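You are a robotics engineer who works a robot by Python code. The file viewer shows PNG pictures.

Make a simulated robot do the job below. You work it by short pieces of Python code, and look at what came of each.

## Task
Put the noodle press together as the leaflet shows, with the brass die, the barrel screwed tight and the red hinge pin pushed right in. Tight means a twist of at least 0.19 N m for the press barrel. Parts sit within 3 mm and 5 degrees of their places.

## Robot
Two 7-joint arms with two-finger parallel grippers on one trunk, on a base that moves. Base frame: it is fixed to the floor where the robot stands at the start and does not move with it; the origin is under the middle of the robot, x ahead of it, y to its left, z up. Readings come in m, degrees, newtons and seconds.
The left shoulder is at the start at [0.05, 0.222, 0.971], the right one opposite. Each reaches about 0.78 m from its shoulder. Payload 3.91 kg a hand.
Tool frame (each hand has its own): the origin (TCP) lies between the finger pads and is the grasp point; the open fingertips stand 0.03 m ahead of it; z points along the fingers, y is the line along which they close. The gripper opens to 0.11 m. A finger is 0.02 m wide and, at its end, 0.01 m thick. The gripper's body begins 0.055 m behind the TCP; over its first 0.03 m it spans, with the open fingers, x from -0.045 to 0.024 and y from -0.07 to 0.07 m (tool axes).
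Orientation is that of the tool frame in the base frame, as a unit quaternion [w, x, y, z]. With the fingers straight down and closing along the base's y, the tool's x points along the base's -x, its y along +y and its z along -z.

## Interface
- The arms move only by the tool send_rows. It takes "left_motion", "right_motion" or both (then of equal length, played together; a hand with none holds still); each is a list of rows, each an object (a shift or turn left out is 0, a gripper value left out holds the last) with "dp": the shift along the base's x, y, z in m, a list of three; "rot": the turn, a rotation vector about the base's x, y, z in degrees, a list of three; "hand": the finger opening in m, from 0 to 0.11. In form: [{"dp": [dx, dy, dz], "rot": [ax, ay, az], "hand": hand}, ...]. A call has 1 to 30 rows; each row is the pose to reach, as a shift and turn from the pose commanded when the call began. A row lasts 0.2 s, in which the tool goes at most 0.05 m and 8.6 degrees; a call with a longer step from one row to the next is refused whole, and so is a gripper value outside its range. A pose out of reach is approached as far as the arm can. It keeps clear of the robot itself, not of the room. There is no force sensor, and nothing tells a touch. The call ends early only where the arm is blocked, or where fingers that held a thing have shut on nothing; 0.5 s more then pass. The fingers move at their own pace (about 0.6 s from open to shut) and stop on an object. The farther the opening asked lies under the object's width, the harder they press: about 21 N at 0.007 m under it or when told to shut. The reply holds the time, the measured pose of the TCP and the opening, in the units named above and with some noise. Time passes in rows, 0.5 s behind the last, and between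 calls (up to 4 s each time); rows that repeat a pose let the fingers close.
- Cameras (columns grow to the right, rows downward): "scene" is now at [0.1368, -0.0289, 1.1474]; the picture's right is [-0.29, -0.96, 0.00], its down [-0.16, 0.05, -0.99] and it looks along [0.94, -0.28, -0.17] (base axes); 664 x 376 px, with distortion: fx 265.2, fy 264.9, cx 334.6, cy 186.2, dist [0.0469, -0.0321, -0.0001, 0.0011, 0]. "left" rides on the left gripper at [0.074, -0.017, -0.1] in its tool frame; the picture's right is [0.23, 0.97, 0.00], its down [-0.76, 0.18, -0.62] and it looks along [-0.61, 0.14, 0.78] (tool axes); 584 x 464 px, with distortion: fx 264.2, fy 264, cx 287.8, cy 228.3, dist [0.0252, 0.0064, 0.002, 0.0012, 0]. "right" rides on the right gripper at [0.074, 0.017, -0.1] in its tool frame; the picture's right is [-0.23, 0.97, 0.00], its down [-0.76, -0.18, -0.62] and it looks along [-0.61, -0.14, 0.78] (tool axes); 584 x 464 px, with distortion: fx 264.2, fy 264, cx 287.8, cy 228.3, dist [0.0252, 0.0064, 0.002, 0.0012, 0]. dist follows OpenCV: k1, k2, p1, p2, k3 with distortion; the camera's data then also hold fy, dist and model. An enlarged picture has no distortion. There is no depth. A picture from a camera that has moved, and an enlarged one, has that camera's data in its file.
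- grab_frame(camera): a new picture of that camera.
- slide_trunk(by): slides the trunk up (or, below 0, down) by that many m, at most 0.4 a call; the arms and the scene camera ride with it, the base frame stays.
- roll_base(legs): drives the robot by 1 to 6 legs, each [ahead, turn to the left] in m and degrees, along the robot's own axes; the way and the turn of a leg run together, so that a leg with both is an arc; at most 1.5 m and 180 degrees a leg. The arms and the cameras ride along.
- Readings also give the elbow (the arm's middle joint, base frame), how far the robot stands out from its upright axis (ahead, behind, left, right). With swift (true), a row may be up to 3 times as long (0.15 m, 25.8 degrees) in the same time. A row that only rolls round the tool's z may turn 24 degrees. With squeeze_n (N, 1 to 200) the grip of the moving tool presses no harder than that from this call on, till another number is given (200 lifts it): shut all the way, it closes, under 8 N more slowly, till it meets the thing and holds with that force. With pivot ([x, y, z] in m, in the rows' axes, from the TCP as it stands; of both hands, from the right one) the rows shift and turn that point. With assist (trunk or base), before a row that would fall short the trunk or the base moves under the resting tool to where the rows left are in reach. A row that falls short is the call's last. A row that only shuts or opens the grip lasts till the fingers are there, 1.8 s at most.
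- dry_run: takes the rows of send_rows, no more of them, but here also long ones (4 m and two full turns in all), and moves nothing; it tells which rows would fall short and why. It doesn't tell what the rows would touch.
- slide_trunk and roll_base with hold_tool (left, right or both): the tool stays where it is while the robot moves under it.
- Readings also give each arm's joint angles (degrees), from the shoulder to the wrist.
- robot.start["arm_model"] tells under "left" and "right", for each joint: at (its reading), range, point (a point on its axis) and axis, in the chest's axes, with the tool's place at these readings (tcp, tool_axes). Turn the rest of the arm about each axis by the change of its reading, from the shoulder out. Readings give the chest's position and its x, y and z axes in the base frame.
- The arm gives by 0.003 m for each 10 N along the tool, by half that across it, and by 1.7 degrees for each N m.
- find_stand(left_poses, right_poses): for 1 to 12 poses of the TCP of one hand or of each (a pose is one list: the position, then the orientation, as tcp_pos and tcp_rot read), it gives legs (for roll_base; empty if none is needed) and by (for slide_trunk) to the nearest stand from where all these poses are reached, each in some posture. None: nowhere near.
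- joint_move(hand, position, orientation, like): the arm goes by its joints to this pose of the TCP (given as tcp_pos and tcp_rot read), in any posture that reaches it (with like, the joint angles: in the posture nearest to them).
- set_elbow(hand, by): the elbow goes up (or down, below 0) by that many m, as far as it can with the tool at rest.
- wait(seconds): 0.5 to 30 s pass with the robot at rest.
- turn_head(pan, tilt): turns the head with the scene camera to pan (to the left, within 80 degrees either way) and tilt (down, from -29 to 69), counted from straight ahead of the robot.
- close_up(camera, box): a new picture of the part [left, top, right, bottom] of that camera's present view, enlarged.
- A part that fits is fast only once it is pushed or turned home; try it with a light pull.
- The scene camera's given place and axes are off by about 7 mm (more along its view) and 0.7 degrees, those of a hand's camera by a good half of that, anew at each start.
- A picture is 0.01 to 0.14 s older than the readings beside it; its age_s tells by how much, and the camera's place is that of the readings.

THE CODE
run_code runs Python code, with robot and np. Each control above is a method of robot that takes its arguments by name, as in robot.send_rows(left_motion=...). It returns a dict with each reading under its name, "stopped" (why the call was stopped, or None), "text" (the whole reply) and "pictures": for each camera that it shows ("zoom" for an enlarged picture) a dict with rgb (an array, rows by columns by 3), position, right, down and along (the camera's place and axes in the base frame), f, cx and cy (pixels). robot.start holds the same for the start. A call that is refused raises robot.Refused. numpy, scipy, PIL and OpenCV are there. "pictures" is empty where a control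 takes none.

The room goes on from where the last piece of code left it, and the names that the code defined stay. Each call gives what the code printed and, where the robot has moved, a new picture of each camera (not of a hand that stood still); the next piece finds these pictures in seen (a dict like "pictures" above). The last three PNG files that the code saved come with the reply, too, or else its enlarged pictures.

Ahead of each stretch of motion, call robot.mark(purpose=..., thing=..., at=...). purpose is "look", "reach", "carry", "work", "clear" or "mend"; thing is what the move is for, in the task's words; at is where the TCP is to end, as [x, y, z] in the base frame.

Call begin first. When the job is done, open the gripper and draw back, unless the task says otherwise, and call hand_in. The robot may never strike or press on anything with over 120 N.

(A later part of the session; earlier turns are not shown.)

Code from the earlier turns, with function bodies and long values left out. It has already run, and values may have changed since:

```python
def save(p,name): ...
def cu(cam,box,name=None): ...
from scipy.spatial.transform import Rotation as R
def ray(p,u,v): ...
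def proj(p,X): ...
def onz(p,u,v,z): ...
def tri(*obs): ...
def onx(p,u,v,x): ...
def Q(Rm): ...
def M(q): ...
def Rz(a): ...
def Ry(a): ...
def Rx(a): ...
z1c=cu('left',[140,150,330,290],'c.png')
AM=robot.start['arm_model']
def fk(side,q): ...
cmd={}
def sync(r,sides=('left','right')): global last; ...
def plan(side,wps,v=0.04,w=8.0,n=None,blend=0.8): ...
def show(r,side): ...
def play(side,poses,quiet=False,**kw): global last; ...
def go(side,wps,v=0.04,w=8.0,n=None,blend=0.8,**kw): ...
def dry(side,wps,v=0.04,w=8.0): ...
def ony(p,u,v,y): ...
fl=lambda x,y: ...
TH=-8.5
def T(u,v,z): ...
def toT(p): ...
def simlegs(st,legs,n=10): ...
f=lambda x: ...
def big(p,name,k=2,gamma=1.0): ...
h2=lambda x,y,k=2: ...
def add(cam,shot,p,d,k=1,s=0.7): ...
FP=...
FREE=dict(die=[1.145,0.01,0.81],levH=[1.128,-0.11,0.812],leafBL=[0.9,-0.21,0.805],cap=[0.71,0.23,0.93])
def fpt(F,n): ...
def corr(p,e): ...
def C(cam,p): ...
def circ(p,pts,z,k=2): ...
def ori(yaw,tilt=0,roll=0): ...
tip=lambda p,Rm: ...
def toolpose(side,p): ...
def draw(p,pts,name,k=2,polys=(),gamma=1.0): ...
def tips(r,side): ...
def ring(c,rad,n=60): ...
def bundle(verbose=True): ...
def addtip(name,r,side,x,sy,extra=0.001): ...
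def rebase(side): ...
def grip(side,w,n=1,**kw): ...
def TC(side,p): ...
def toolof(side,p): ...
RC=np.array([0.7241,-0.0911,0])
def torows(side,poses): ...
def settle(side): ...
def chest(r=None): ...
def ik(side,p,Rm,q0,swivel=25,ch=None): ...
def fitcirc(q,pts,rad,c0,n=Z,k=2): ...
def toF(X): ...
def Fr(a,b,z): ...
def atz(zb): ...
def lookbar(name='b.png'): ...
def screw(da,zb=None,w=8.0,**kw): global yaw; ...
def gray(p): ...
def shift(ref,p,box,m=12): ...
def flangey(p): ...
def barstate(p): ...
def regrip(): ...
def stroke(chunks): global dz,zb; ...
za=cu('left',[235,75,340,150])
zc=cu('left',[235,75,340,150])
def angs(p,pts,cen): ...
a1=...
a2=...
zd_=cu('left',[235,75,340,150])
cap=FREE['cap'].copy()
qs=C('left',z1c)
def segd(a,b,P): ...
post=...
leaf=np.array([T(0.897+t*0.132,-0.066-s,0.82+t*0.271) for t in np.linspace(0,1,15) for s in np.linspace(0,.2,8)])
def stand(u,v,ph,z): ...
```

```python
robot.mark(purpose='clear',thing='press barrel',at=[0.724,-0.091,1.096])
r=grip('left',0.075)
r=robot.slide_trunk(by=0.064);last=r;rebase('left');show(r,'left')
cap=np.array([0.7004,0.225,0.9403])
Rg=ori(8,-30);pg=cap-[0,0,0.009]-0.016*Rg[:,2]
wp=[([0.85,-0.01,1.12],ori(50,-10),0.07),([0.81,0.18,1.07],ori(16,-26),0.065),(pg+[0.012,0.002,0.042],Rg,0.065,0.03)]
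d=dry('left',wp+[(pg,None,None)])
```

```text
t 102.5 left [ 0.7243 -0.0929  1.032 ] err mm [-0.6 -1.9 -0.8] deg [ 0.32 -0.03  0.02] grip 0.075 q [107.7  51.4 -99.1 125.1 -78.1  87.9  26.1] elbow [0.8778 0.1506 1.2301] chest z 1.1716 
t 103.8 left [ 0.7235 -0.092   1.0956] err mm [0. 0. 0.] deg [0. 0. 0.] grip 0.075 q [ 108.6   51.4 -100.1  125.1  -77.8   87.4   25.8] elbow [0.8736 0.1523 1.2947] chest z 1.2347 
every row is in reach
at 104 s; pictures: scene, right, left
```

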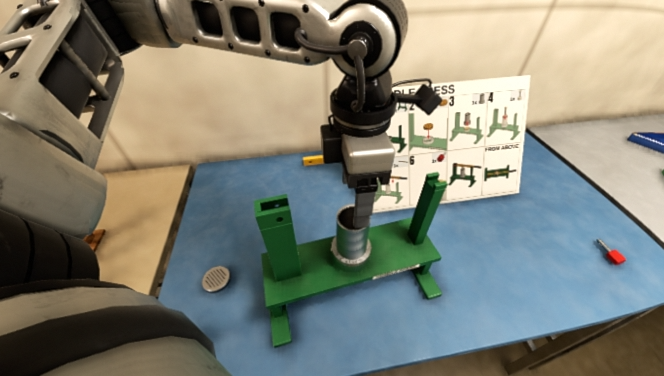

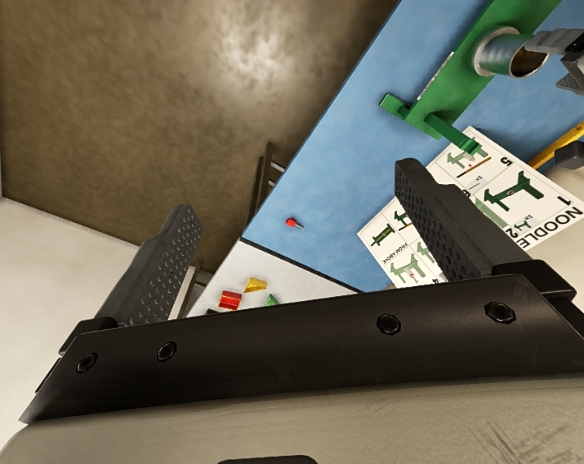

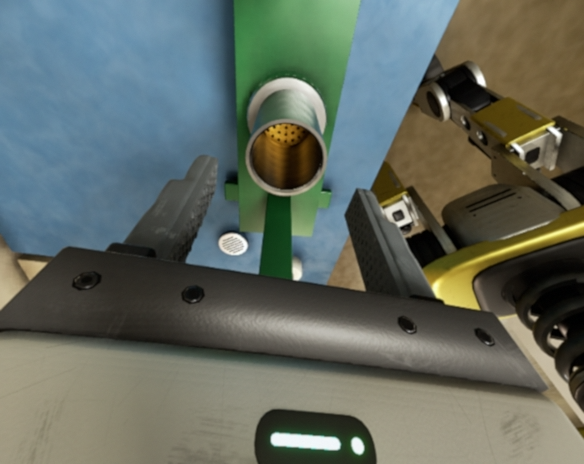

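```python
z20=cu('left',[220,65,355,205]);big(z20,'c.png',gamma=0.7)
robot.mark(purpose='reach',thing='plunger',at=[float(x) for x in pg])
r=go('left',wp,blend=1.5,v=0.035)
pt,Rt=settle('left')
z21=cu('left',[200,110,380,250]);draw(C('left',z21),[cap],'a.png',polys=[ring(cap,.0135),ring([cap[0],cap[1],.85],.023)])
```

```text
t 107.5 left [0.7207 0.229  0.9888] err mm [0.4 0.9 1.6] deg [ 0.18  0.12 -0.21] grip 0.0658 q [  91.5  135.  -111.3  136.9  -78.8   91.  -117.6] elbow [0.6476 0.4661 1.2204] chest z 1.2347 
  at rest [0.7217 0.2305 0.989 ] err mm [1.4 2.4 1.8] deg [ 0.36  0.16 -0.23]
at 107 s; pictures: scene, left, c.png, a.png
```

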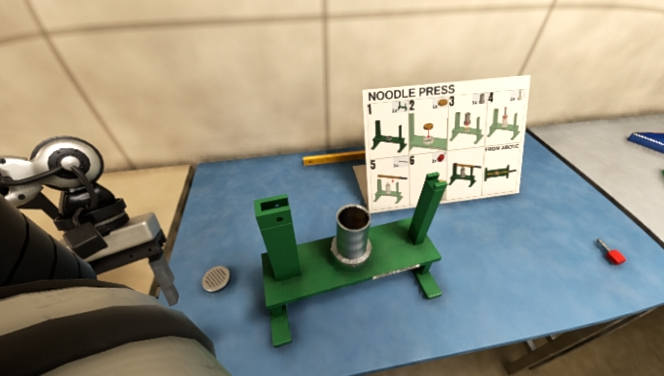

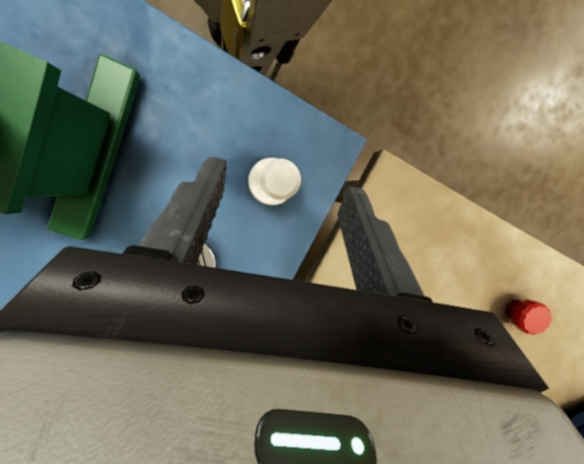

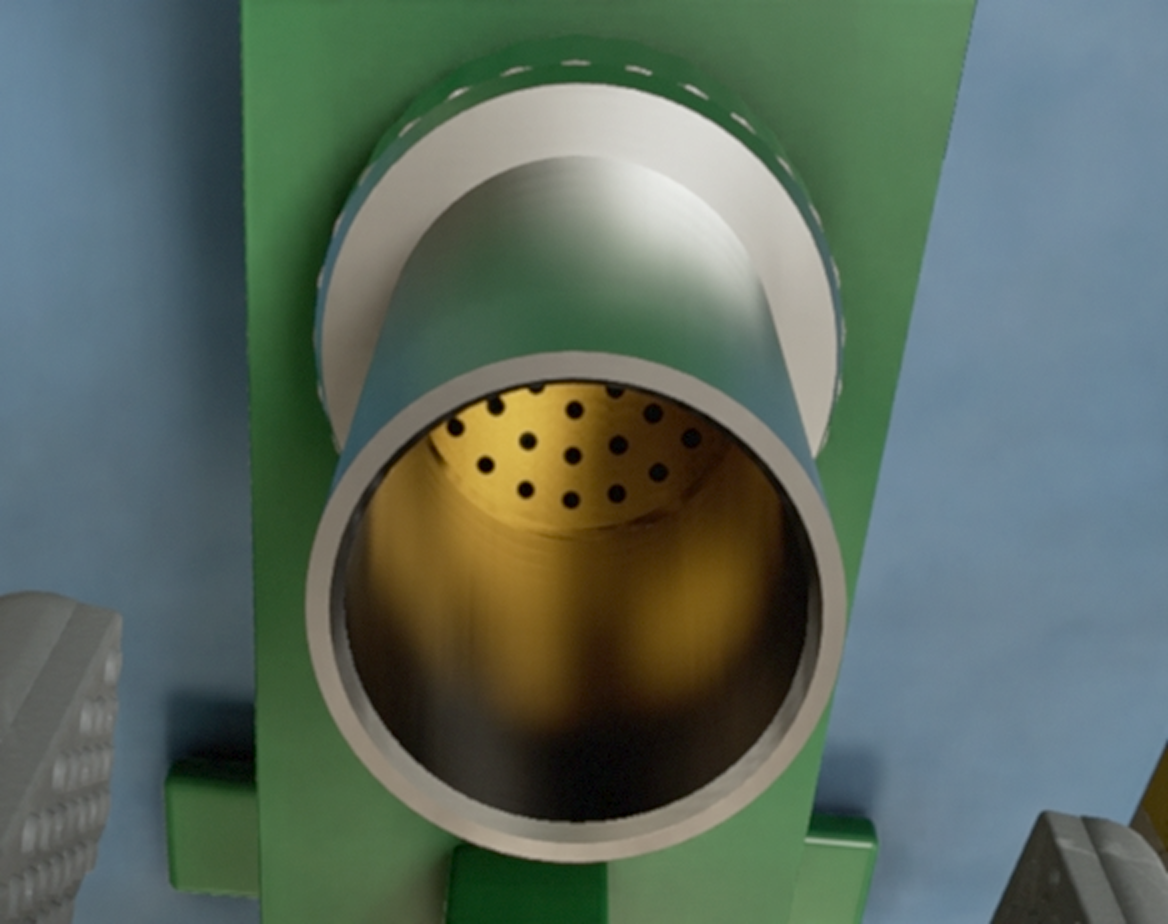

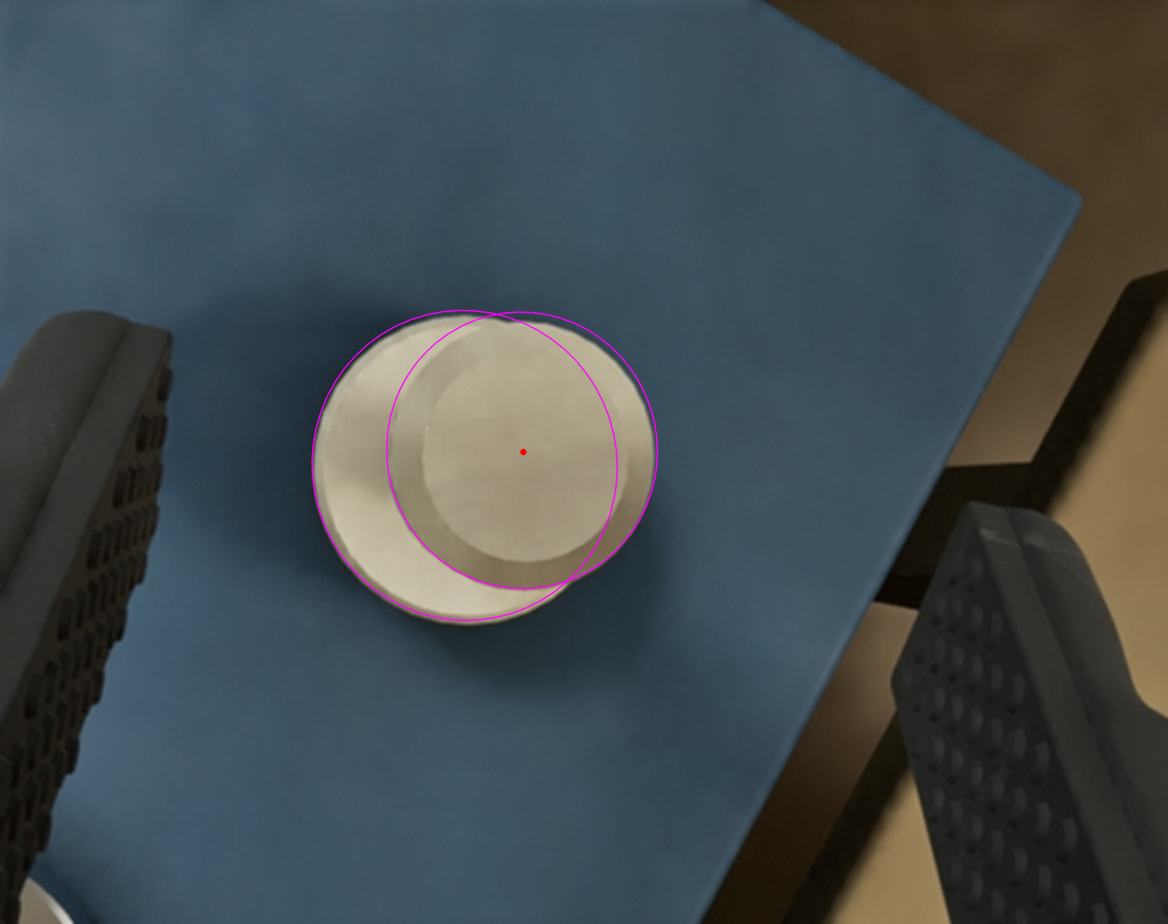

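```python
cap=onz(C('left',z21),*h2(525,457),0.9403);print(cap)
pg=cap-[0,0,0.010]-0.016*Rg[:,2]+0.0008*Rg[:,1]
cmd['left'][0]=pt.copy()
r=go('left',[(pg,Rg,0.06)],v=0.016)
pt,Rt=settle('left')
z22=cu('left',[200,110,380,250]);draw(C('left',z22),[pt+Rt@np.array([0,-0.0008,0.016])],'a.png')
```

```text
[0.7008 0.2254 0.9403]
t 108.7 left [0.7078 0.2255 0.9443] err mm [-0.8 -1.8  0.1] deg [ 0.35  0.35 -0.38] grip 0.0602 q [  90.7  131.7 -122.8  135.6  -86.    81.2 -117.6] elbow [0.6625 0.4629 1.2229] chest z 1.2349 
  at rest [0.7079 0.2258 0.9447] err mm [-0.7 -1.4  0.6] deg [ 0.22  0.29 -0.21]
at 109 s; pictures: scene, left, a.png
```

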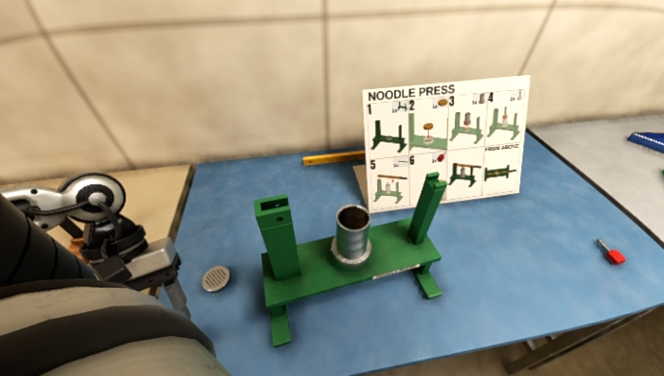

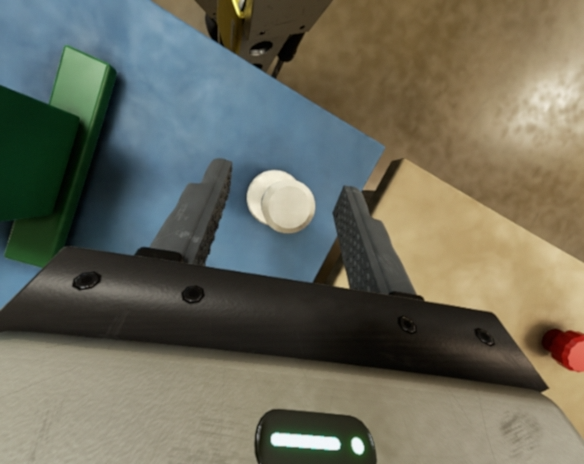

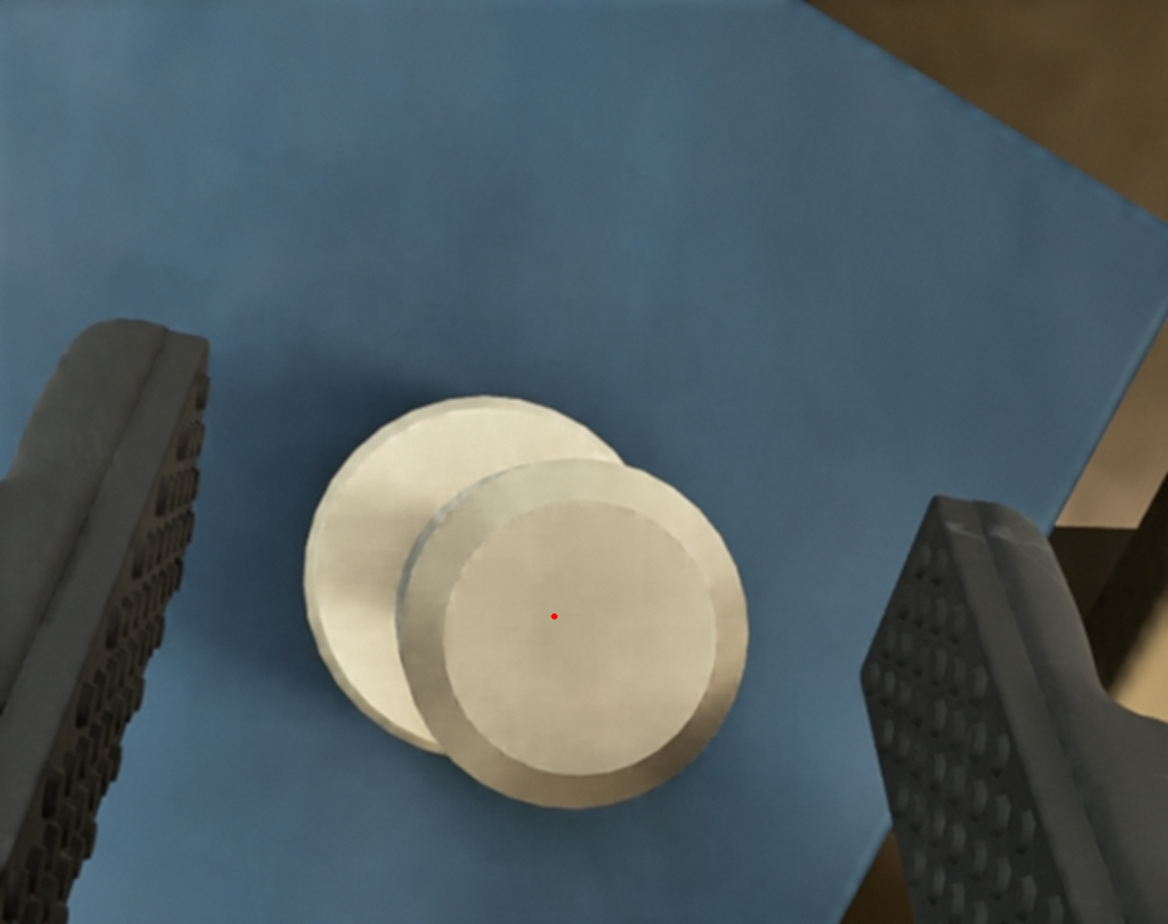

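```python
r=grip('left',0.012)
z23=cu('left',[200,110,380,250]);big(z23,'c.png')
pt,Rt=settle('left')
p=cmd['left'][0];off=p-np.array([cap[0],cap[1],0.82])-0.0008*Rg[:,1]
Ri=ori(-8,-30);off=Rz(-16)@off
endp=RC+[0,0,1.040]+off
wp=[(p+[0.015,0,0.06],None,None,0.025),([0.82,0.14,1.13],ori(3,-30),None),([0.83,-0.04,1.19],ori(-6,-30),None),(endp+[0.005,0,0.025],Ri,None,0.03),(endp,Ri,None,0.015)]
d=dry('left',wp+[(endp-[0,0,0.1],None,None)])
if 'every row' in d['text'] and 0.02<r['left_grip_width']<0.03:
    robot.mark(purpose='carry',thing='plunger',at=[float(x) for x in endp-[0,0,0.098]])
    r=go('left',wp,blend=1.3,v=0.038)
    pt,Rt=settle('left')
    z24=cu('left',[200,110,380,250]);draw(C('left',z24),[],'a.png',polys=[ring(RC+[0,0,1.0295],.027)])
    z24s=cu('scene',[305,130,415,250]);big(z24s,'b.png')
```

```text
t 109.6 left [0.7079 0.2255 0.9439] err mm [-0.7 -1.8 -0.3] deg [ 0.25  0.24 -0.35] grip 0.0253 q [  90.7  131.7 -122.9  135.5  -86.1   81.1 -117.6] elbow [0.6625 0.4629 1.2229] chest z 1.235 
  at rest [0.708  0.2258 0.9443] err mm [-0.6 -1.5  0.1] deg [ 0.16  0.27 -0.19]
every row is in reach
t 113.7 left [ 0.7311 -0.0946  1.1627] err mm [-0.9 -2.4 -1.5] deg [ 0.36 -0.03 -0.41] grip 0.0253 q [ 98.   55.3 -82.7 106.4 -51.4  96.9 -77.4] elbow [0.8819 0.1654 1.2647] chest z 1.2352 
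  at rest [ 0.7317 -0.0944  1.1625] err mm [-0.3 -2.2 -1.6] deg [ 0.46  0.04 -0.29]
at 114 s; pictures: scene, left, c.png, a.png, b.png
```

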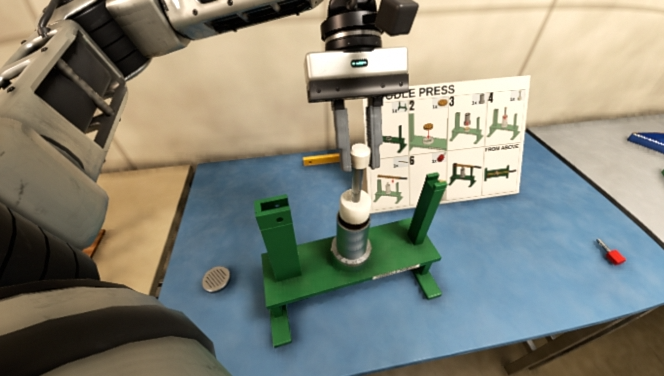

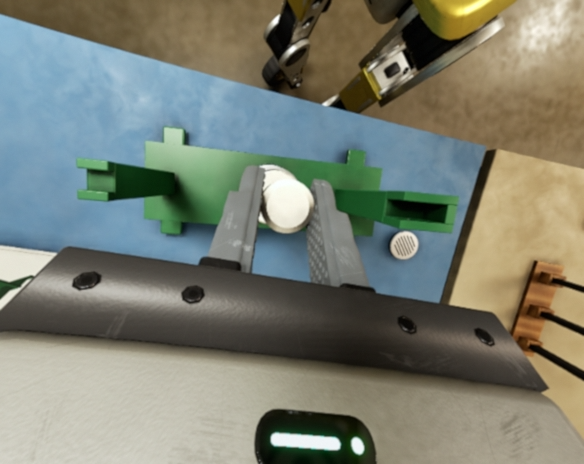

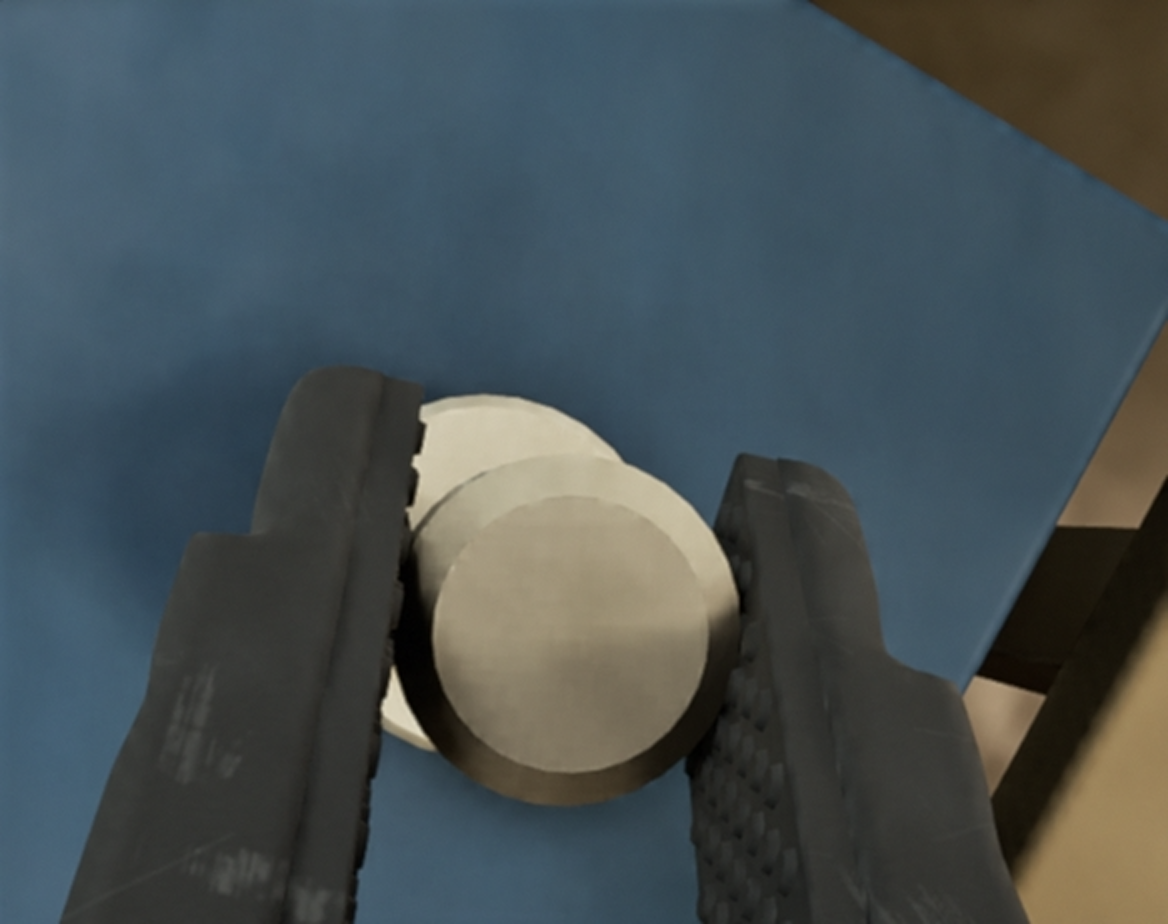

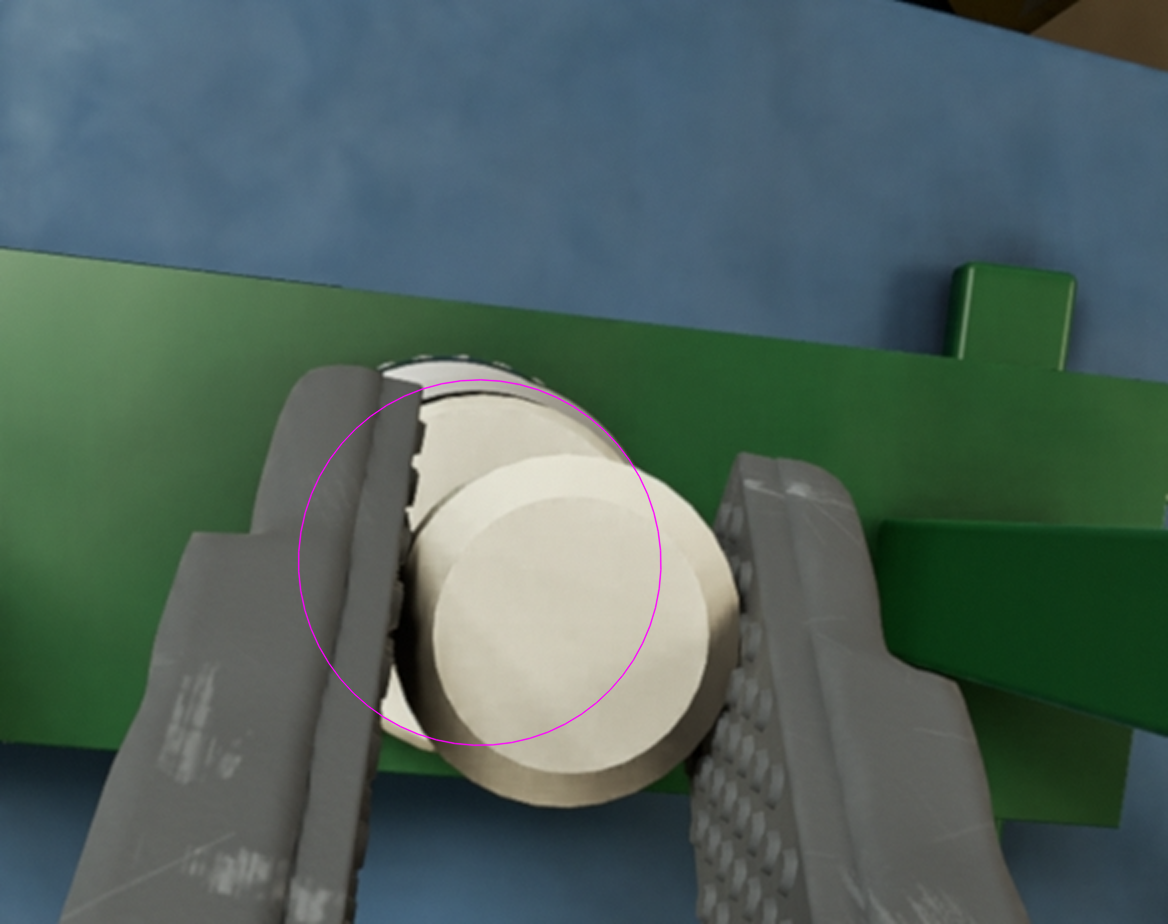

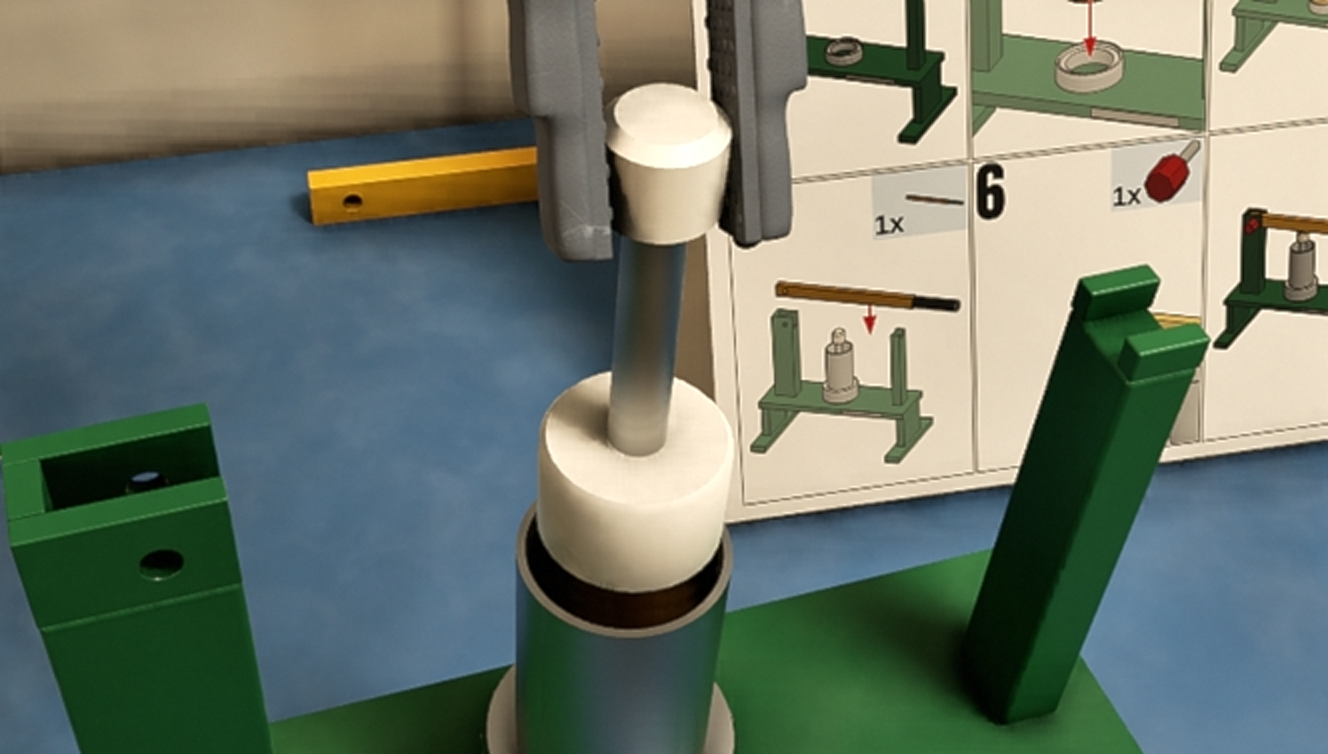

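```python
pp=[(304,570),(345,460),(420,408),(490,395),(590,432),(360,705),(430,752)]
q22=C('left',z22)
for zz in(.848,.85,.852): print(circ(q22,pp,zz))
p23,R23=toolof('left',z23);c,_=circ(C('left',z23),[(425,403),(485,393),(560,412),(618,456),(385,722),(430,749)],.849);print(c)
pis_t=R23.T@(np.array([c[0],c[1],.82])-p23);pb=pt+Rt@pis_t;print('piston bottom',pb)
q=C('scene',z24s)
print('barrel',circ(q,[(517,555),(535,600),(620,638),(700,615),(733,555),(530,510)],1.0295))
print('piston',circ(q,[(537,515),(560,568),(630,593),(695,570),(722,520)],pb[2]+0.002), circ(q,[(540,440),(560,397),(600,374),(700,390),(733,445)],pb[2]+0.029))
z25a=cu('left',[370,165,480,255]);big(z25a,'a.png',gamma=0.6)
z25b=cu('left',[50,135,190,235]);big(z25b,'b.png',gamma=0.6)
```

```text
(array([0.7006, 0.2248, 0.0231]), np.float64(0.0003))
(array([0.7005, 0.2246, 0.0229]), np.float64(0.0003))
(array([0.7005, 0.2245, 0.0227]), np.float64(0.0003))
[0.7004 0.2244 0.0228]
piston bottom [ 0.7244 -0.0932  1.0382]
barrel (array([ 0.7232, -0.0906,  0.0268]), np.float64(0.0004))
piston (array([ 0.7243, -0.0916,  0.0226]), np.float64(0.0006)) (array([ 0.7257, -0.0929,  0.0225]), np.float64(0.0003))
at 114 s; pictures: a.png, b.png
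```

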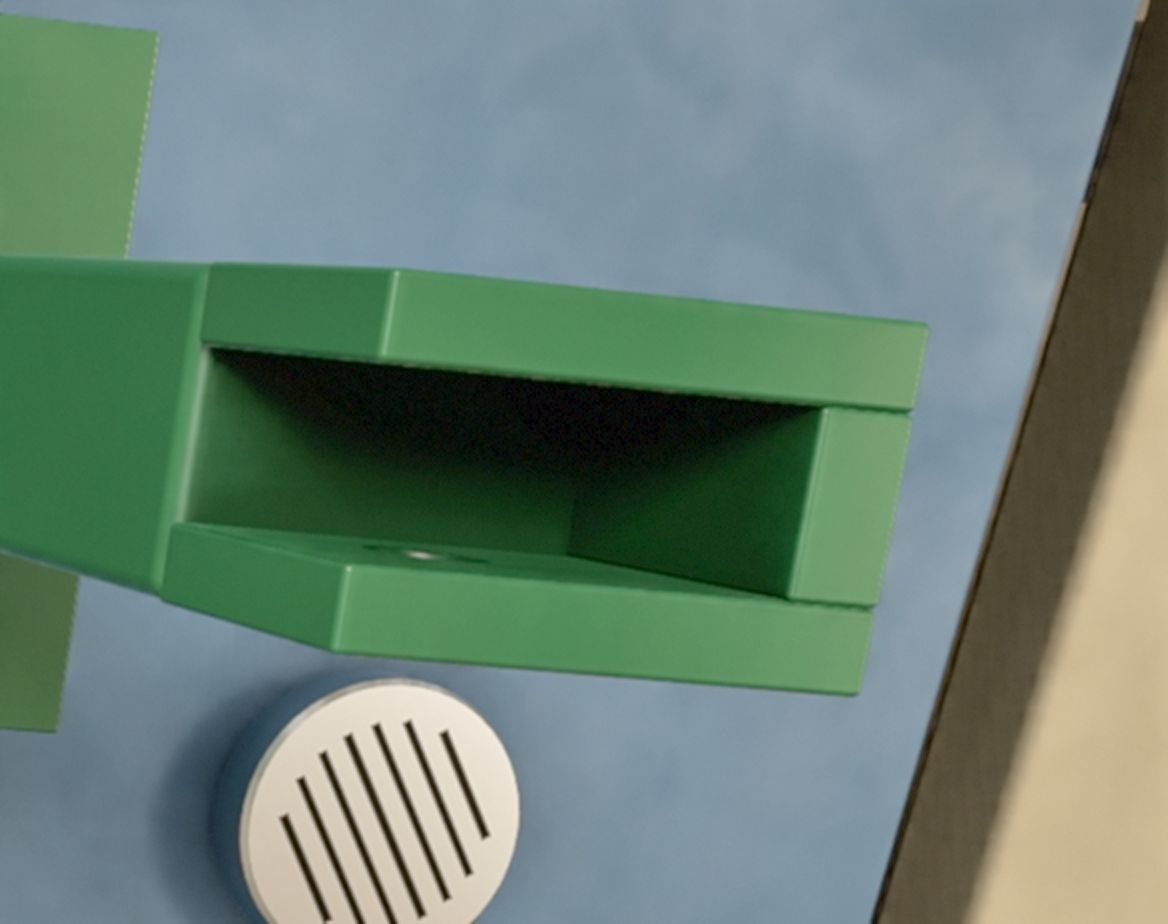

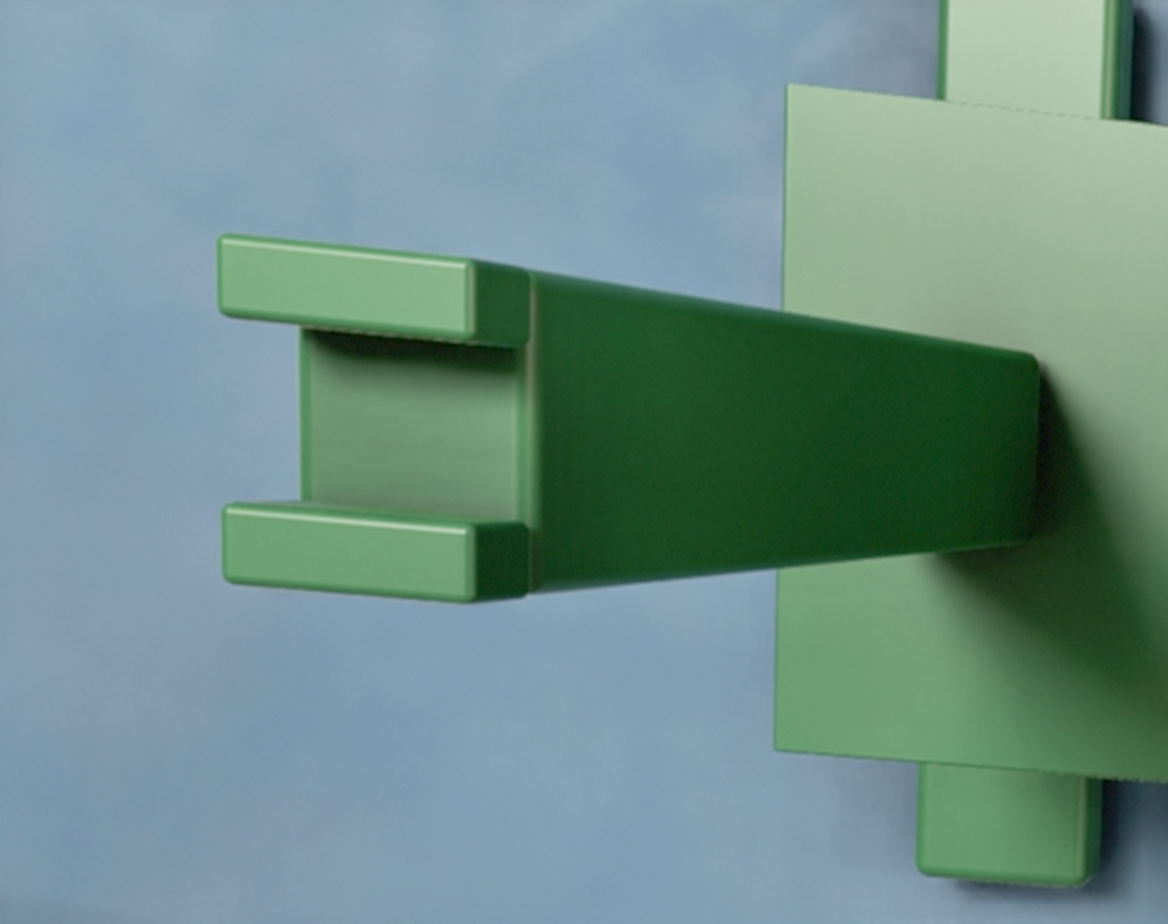

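```python
q=C('left',z25a)
for n,uv in dict(pFR=(395,268),pFL=(928,323),pBL=(858,696),pBR=(334,653),inFR=(383,358),inBR=(345,564),inFL=(820,408),inBL=(788,598)).items(): print(n,toF(onz(q,*h2(*uv),FP['zp'])))
for n,uv in dict(bFL=(159,32),bBL=(56,733)).items(): print(n,toF(onz(q,*h2(*uv),FP['zb'])))
for zz in(1.062,1.065,1.067): print(zz,toF(onz(q,*h2(207,263),zz)),toF(onz(q,*h2(570,553),zz)))
q=C('left',z25b)
for n,uv in dict(sFR=(217,233),sFL=(474,259),sBL=(474,603),sBR=(221,583),inF=(219,317),inB=(222,504)).items(): print(n,toF(onz(q,*h2(*uv),FP['zs'])))
for n,uv in dict(bFR=(787,84),bBR=(774,750)).items(): print(n,toF(onz(q,*h2(*uv),FP['zb'])))
for zz in(1.062,1.065,1.067): print(zz,toF(onz(q,*h2(299,420),zz)))
print('piston',toF(pb))
```

```text
pFR [-0.0147  0.0949  1.0946]
pFL [-0.0147  0.1391  1.0946]
pBL [0.0145 0.1392 1.0946]
pBR [0.0145 0.095  1.0946]
inFR [-0.008   0.0951  1.0946]
inBR [0.0076 0.0947 1.0946]
inFL [-0.0075  0.1314  1.0946]
inBL [0.0073 0.1317 1.0946]
bFL [-0.0501  0.1608  0.9153]
bBL [0.0505 0.1607 0.9153]
1.062 [-0.0147  0.097   1.062 ] [0.0076 0.1353 1.062 ]
1.065 [-0.0146  0.0955  1.065 ] [0.0074 0.1333 1.065 ]
1.067 [-0.0145  0.0944  1.067 ] [0.0072 0.1319 1.067 ]
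sFR [-0.015  -0.1434  1.0769]
sFL [-0.015  -0.1238  1.0769]
sBL [ 0.0138 -0.1239  1.0769]
sBR [ 0.0139 -0.1436  1.0769]
inF [-0.0082 -0.1434  1.0769]
inB [ 0.0072 -0.1434  1.0769]
bFR [-0.0505 -0.1608  0.9153]
bBR [ 0.0496 -0.1612  0.9153]
1.062 [ 0.0002 -0.1458  1.062 ]
1.065 [ 0.0001 -0.1441  1.065 ]
1.067 [ 0.    -0.143  1.067]
piston [ 0.0005 -0.002   1.0382]
at 114 s; pictures: none, as the robot has not moved
```

```python
cmd['left'][0]=pt.copy()
p1=pt+[-0.001,0.0018,0];z0=pb[2]
r=go('left',[(p1+[0,0,1.034-z0],None,None,0.003),(p1+[0,0,1.020-z0],None,None,0.005)],blend=0.3)
pt,Rt=settle('left')
if pt[2]-cmd['left'][0][2]<0.004:
    r=go('left',[(p1+[0,0,0.955-z0],None,None,0.016),(p1+[0,0,0.940-z0],None,None,0.006)])
    pt,Rt=settle('left')
print(pt+Rt@pis_t)
z26=cu('left',[200,110,380,250]);big(z26,'a.png')
z26s=cu('scene',[305,150,415,270]);big(z26s,'b.png')
```

```text
t 115.2 left [ 0.7316 -0.0938  1.1457] err mm [ 0.9 -1.2  1.4] deg [ 0.36 -0.03 -0.41] grip 0.0253 q [ 96.1  56.2 -83.3 108.  -53.1  95.2 -78. ] elbow [0.8847 0.1693 1.2575] chest z 1.2352 
  at rest [ 0.7293 -0.0913  1.1449] err mm [-1.4  1.3  0.6] deg [ 0.34  0.05 -0.32]
t 117.1 left [ 0.7311 -0.0919  1.0663] err mm [0.4 0.7 2. ] deg [ 0.22 -0.02 -0.49] grip 0.0253 q [ 88.3  57.4 -88.8 109.8 -61.   86.5 -83.3] elbow [0.8865 0.1749 1.2316] chest z 1.2362 
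  at rest [ 0.7307 -0.0914  1.0667] err mm [0.  1.2 2.4] deg [ 0.29  0.1  -0.41]
[ 0.7233 -0.0905  0.9424]
at 117 s; pictures: scene, left, a.png, b.png
```

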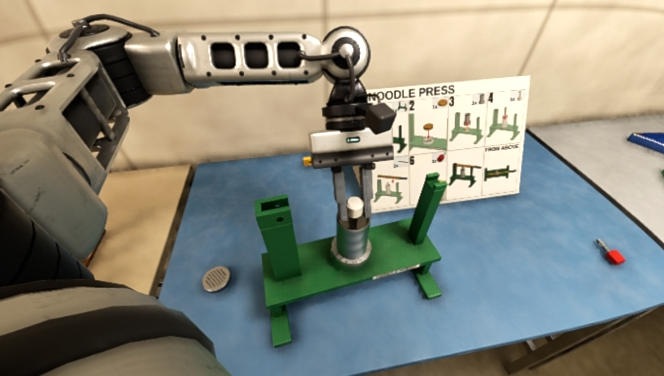

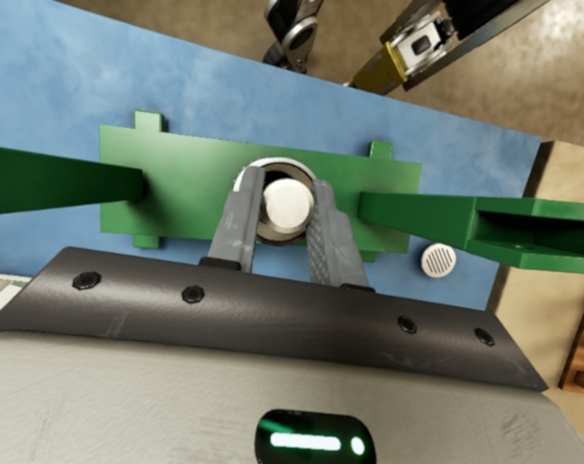

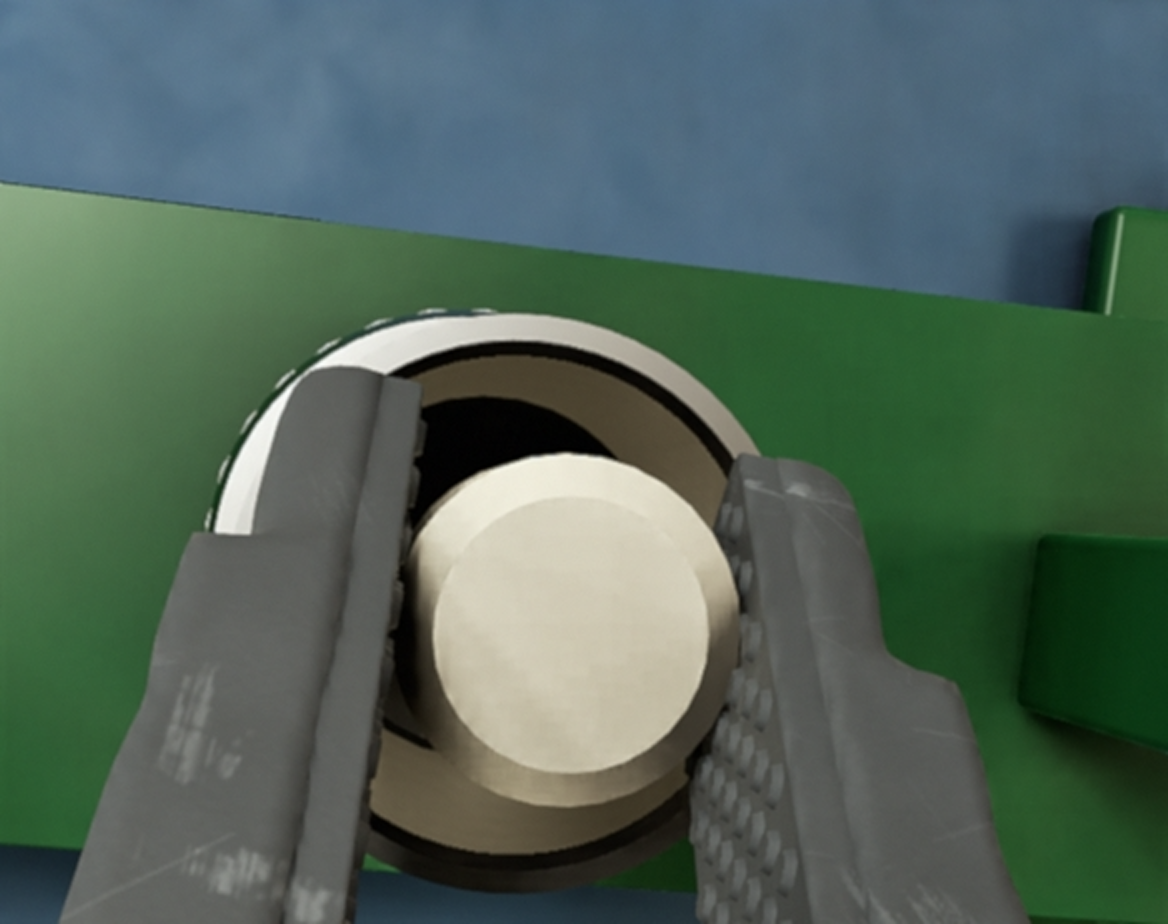

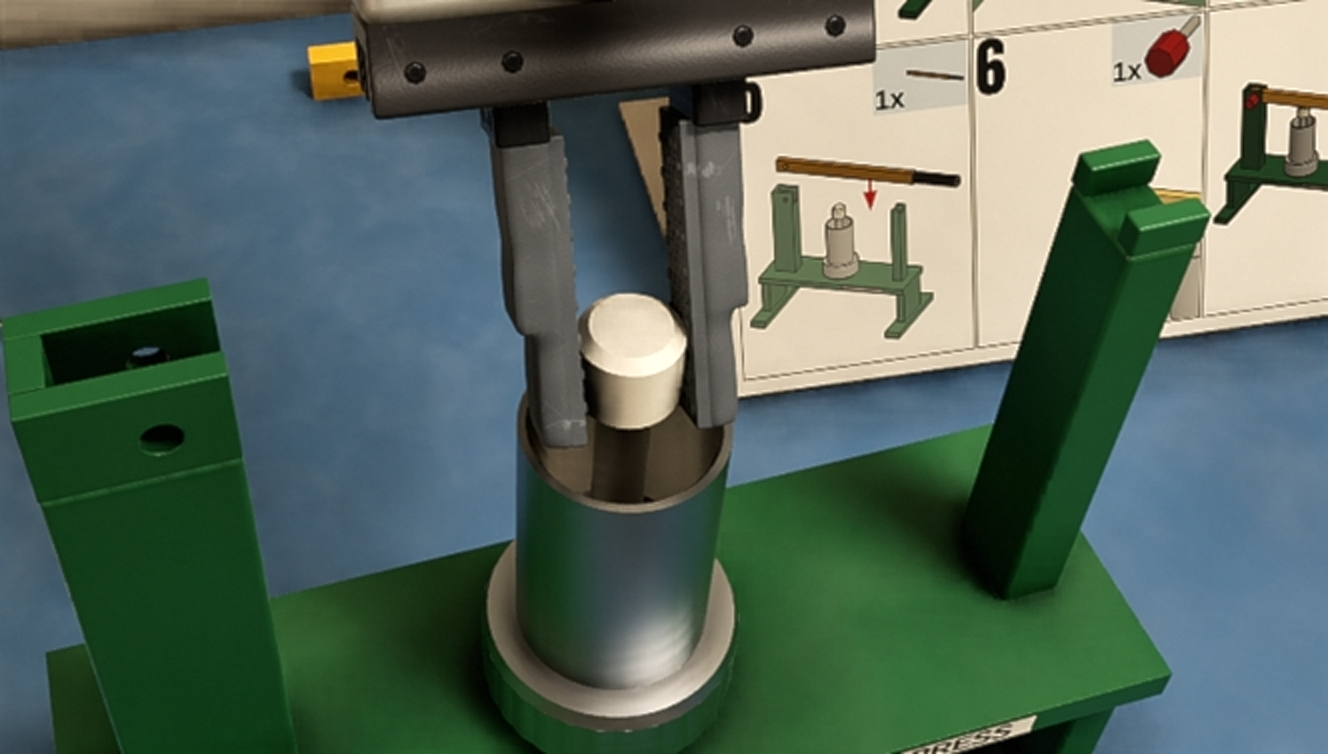

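```python
P26=dict(seen);z26r=cu('left',[330,0,540,150])
robot.mark(purpose='clear',thing='plunger',at=[0.76,-0.09,1.13])
r=grip('left',0.05)
for (u,v,ph) in[(.361,.1385,-75),(.365,.06,-65),(.365,.02,-62),(.365,-.03,-60),(.365,-.08,-55)]:
  for al,be in((22,8),(30,8),(25,13)):
    out=[]
    for sw in (0,25):
      Rm=Rz(TH)@Ry(-be)@ori(-90,al);p=T(1.122,-0.115,0.832)-0.015*Rm[:,2]
      q,e,pts=ik('left',p,Rm,[70,60,-96,40,-70,60,110],sw,stand(u,v,ph,1.235));out.append(round(segd(pts[1],pts[3],post),3))
    print((u,v,ph),al,be,q.round(0),e,'post',np.array(out),'leaf',round(segd(pts[3],pts[5],leaf),3),round(segd(pts[5],p,leaf),3))
big(z26r,'a.png',gamma=0.7)
z27=cu('scene',[455,150,525,195]);big(z27,'b.png')
```

```text
t 117.9 left [ 0.7313 -0.0921  1.0651] err mm [0.6 0.5 0.8] deg [ 0.23  0.09 -0.49] grip 0.0504 q [ 88.1  57.5 -88.9 109.8 -61.1  86.3 -83.4] elbow [0.8824 0.1755 1.2282] chest z 1.2359 
(0.361, 0.1385, -75) 22 8 [ 54.  61. -86.  24. -50.  47. 109.] 0.0 post [0.076 0.087] leaf 0.065 0.095
(0.361, 0.1385, -75) 30 8 [ 48.  63. -81.  26. -39.  44.  99.] 0.0 post [0.073 0.085] leaf 0.088 0.111
(0.361, 0.1385, -75) 25 13 [ 50.  67. -82.  37. -55.  36. 113.] 0.0 post [0.075 0.094] leaf 0.073 0.089
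(0.365, 0.06, -65) 22 8 [ 59.  61. -92.  35. -53.  44. 111.] 0.0 post [0.077 0.095] leaf 0.066 0.095
(0.365, 0.06, -65) 30 8 [ 54.  63. -87.  35. -41.  42.  98.] 0.0 post [0.073 0.09 ] leaf 0.089 0.111
(0.365, 0.06, -65) 25 13 [ 56.  66. -90.  44. -56.  35. 112.] 0.0 post [0.075 0.097] leaf 0.073 0.089
(0.365, 0.02, -62) 22 8 [ 59.  63. -92.  38. -53.  44. 109.] 0.0 post [0.079 0.1  ] leaf 0.064 0.095
(0.365, 0.02, -62) 30 8 [ 53.  64. -87.  37. -40.  43.  96.] 0.0 post [0.073 0.093] leaf 0.087 0.111
(0.365, 0.02, -62) 25 13 [ 56.  67. -89.  47. -55.  35. 110.] 0.0 post [0.073 0.099] leaf 0.071 0.089
(0.365, -0.03, -60) 22 8 [ 56.  67. -89.  42. -53.  44. 106.] 0.0 post [0.086 0.109] leaf 0.061 0.095
(0.365, -0.03, -60) 30 8 [ 49.  67. -82.  39. -40.  44.  92.] 0.0 post [0.079 0.101] leaf 0.083 0.111
(0.365, -0.03, -60) 25 13 [ 51.  71. -84.  49. -54.  36. 105.] 0.0 post [0.075 0.105] leaf 0.069 0.089
(0.365, -0.08, -55) 22 8 [ 58.  65. -91.  40. -51.  46. 101.] 0.0 post [0.096 0.118] leaf 0.056 0.095
(0.365, -0.08, -55) 30 8 [ 52.  65. -85.  36. -38.  47.  88.] 0.0 post [0.09 0.11] leaf 0.077 0.111
(0.365, -0.08, -55) 25 13 [ 53.  69. -87.  47. -51.  38.  99.] 0.0 post [0.081 0.111] leaf 0.065 0.089
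at 118 s; pictures: scene, left, a.png, b.png
```

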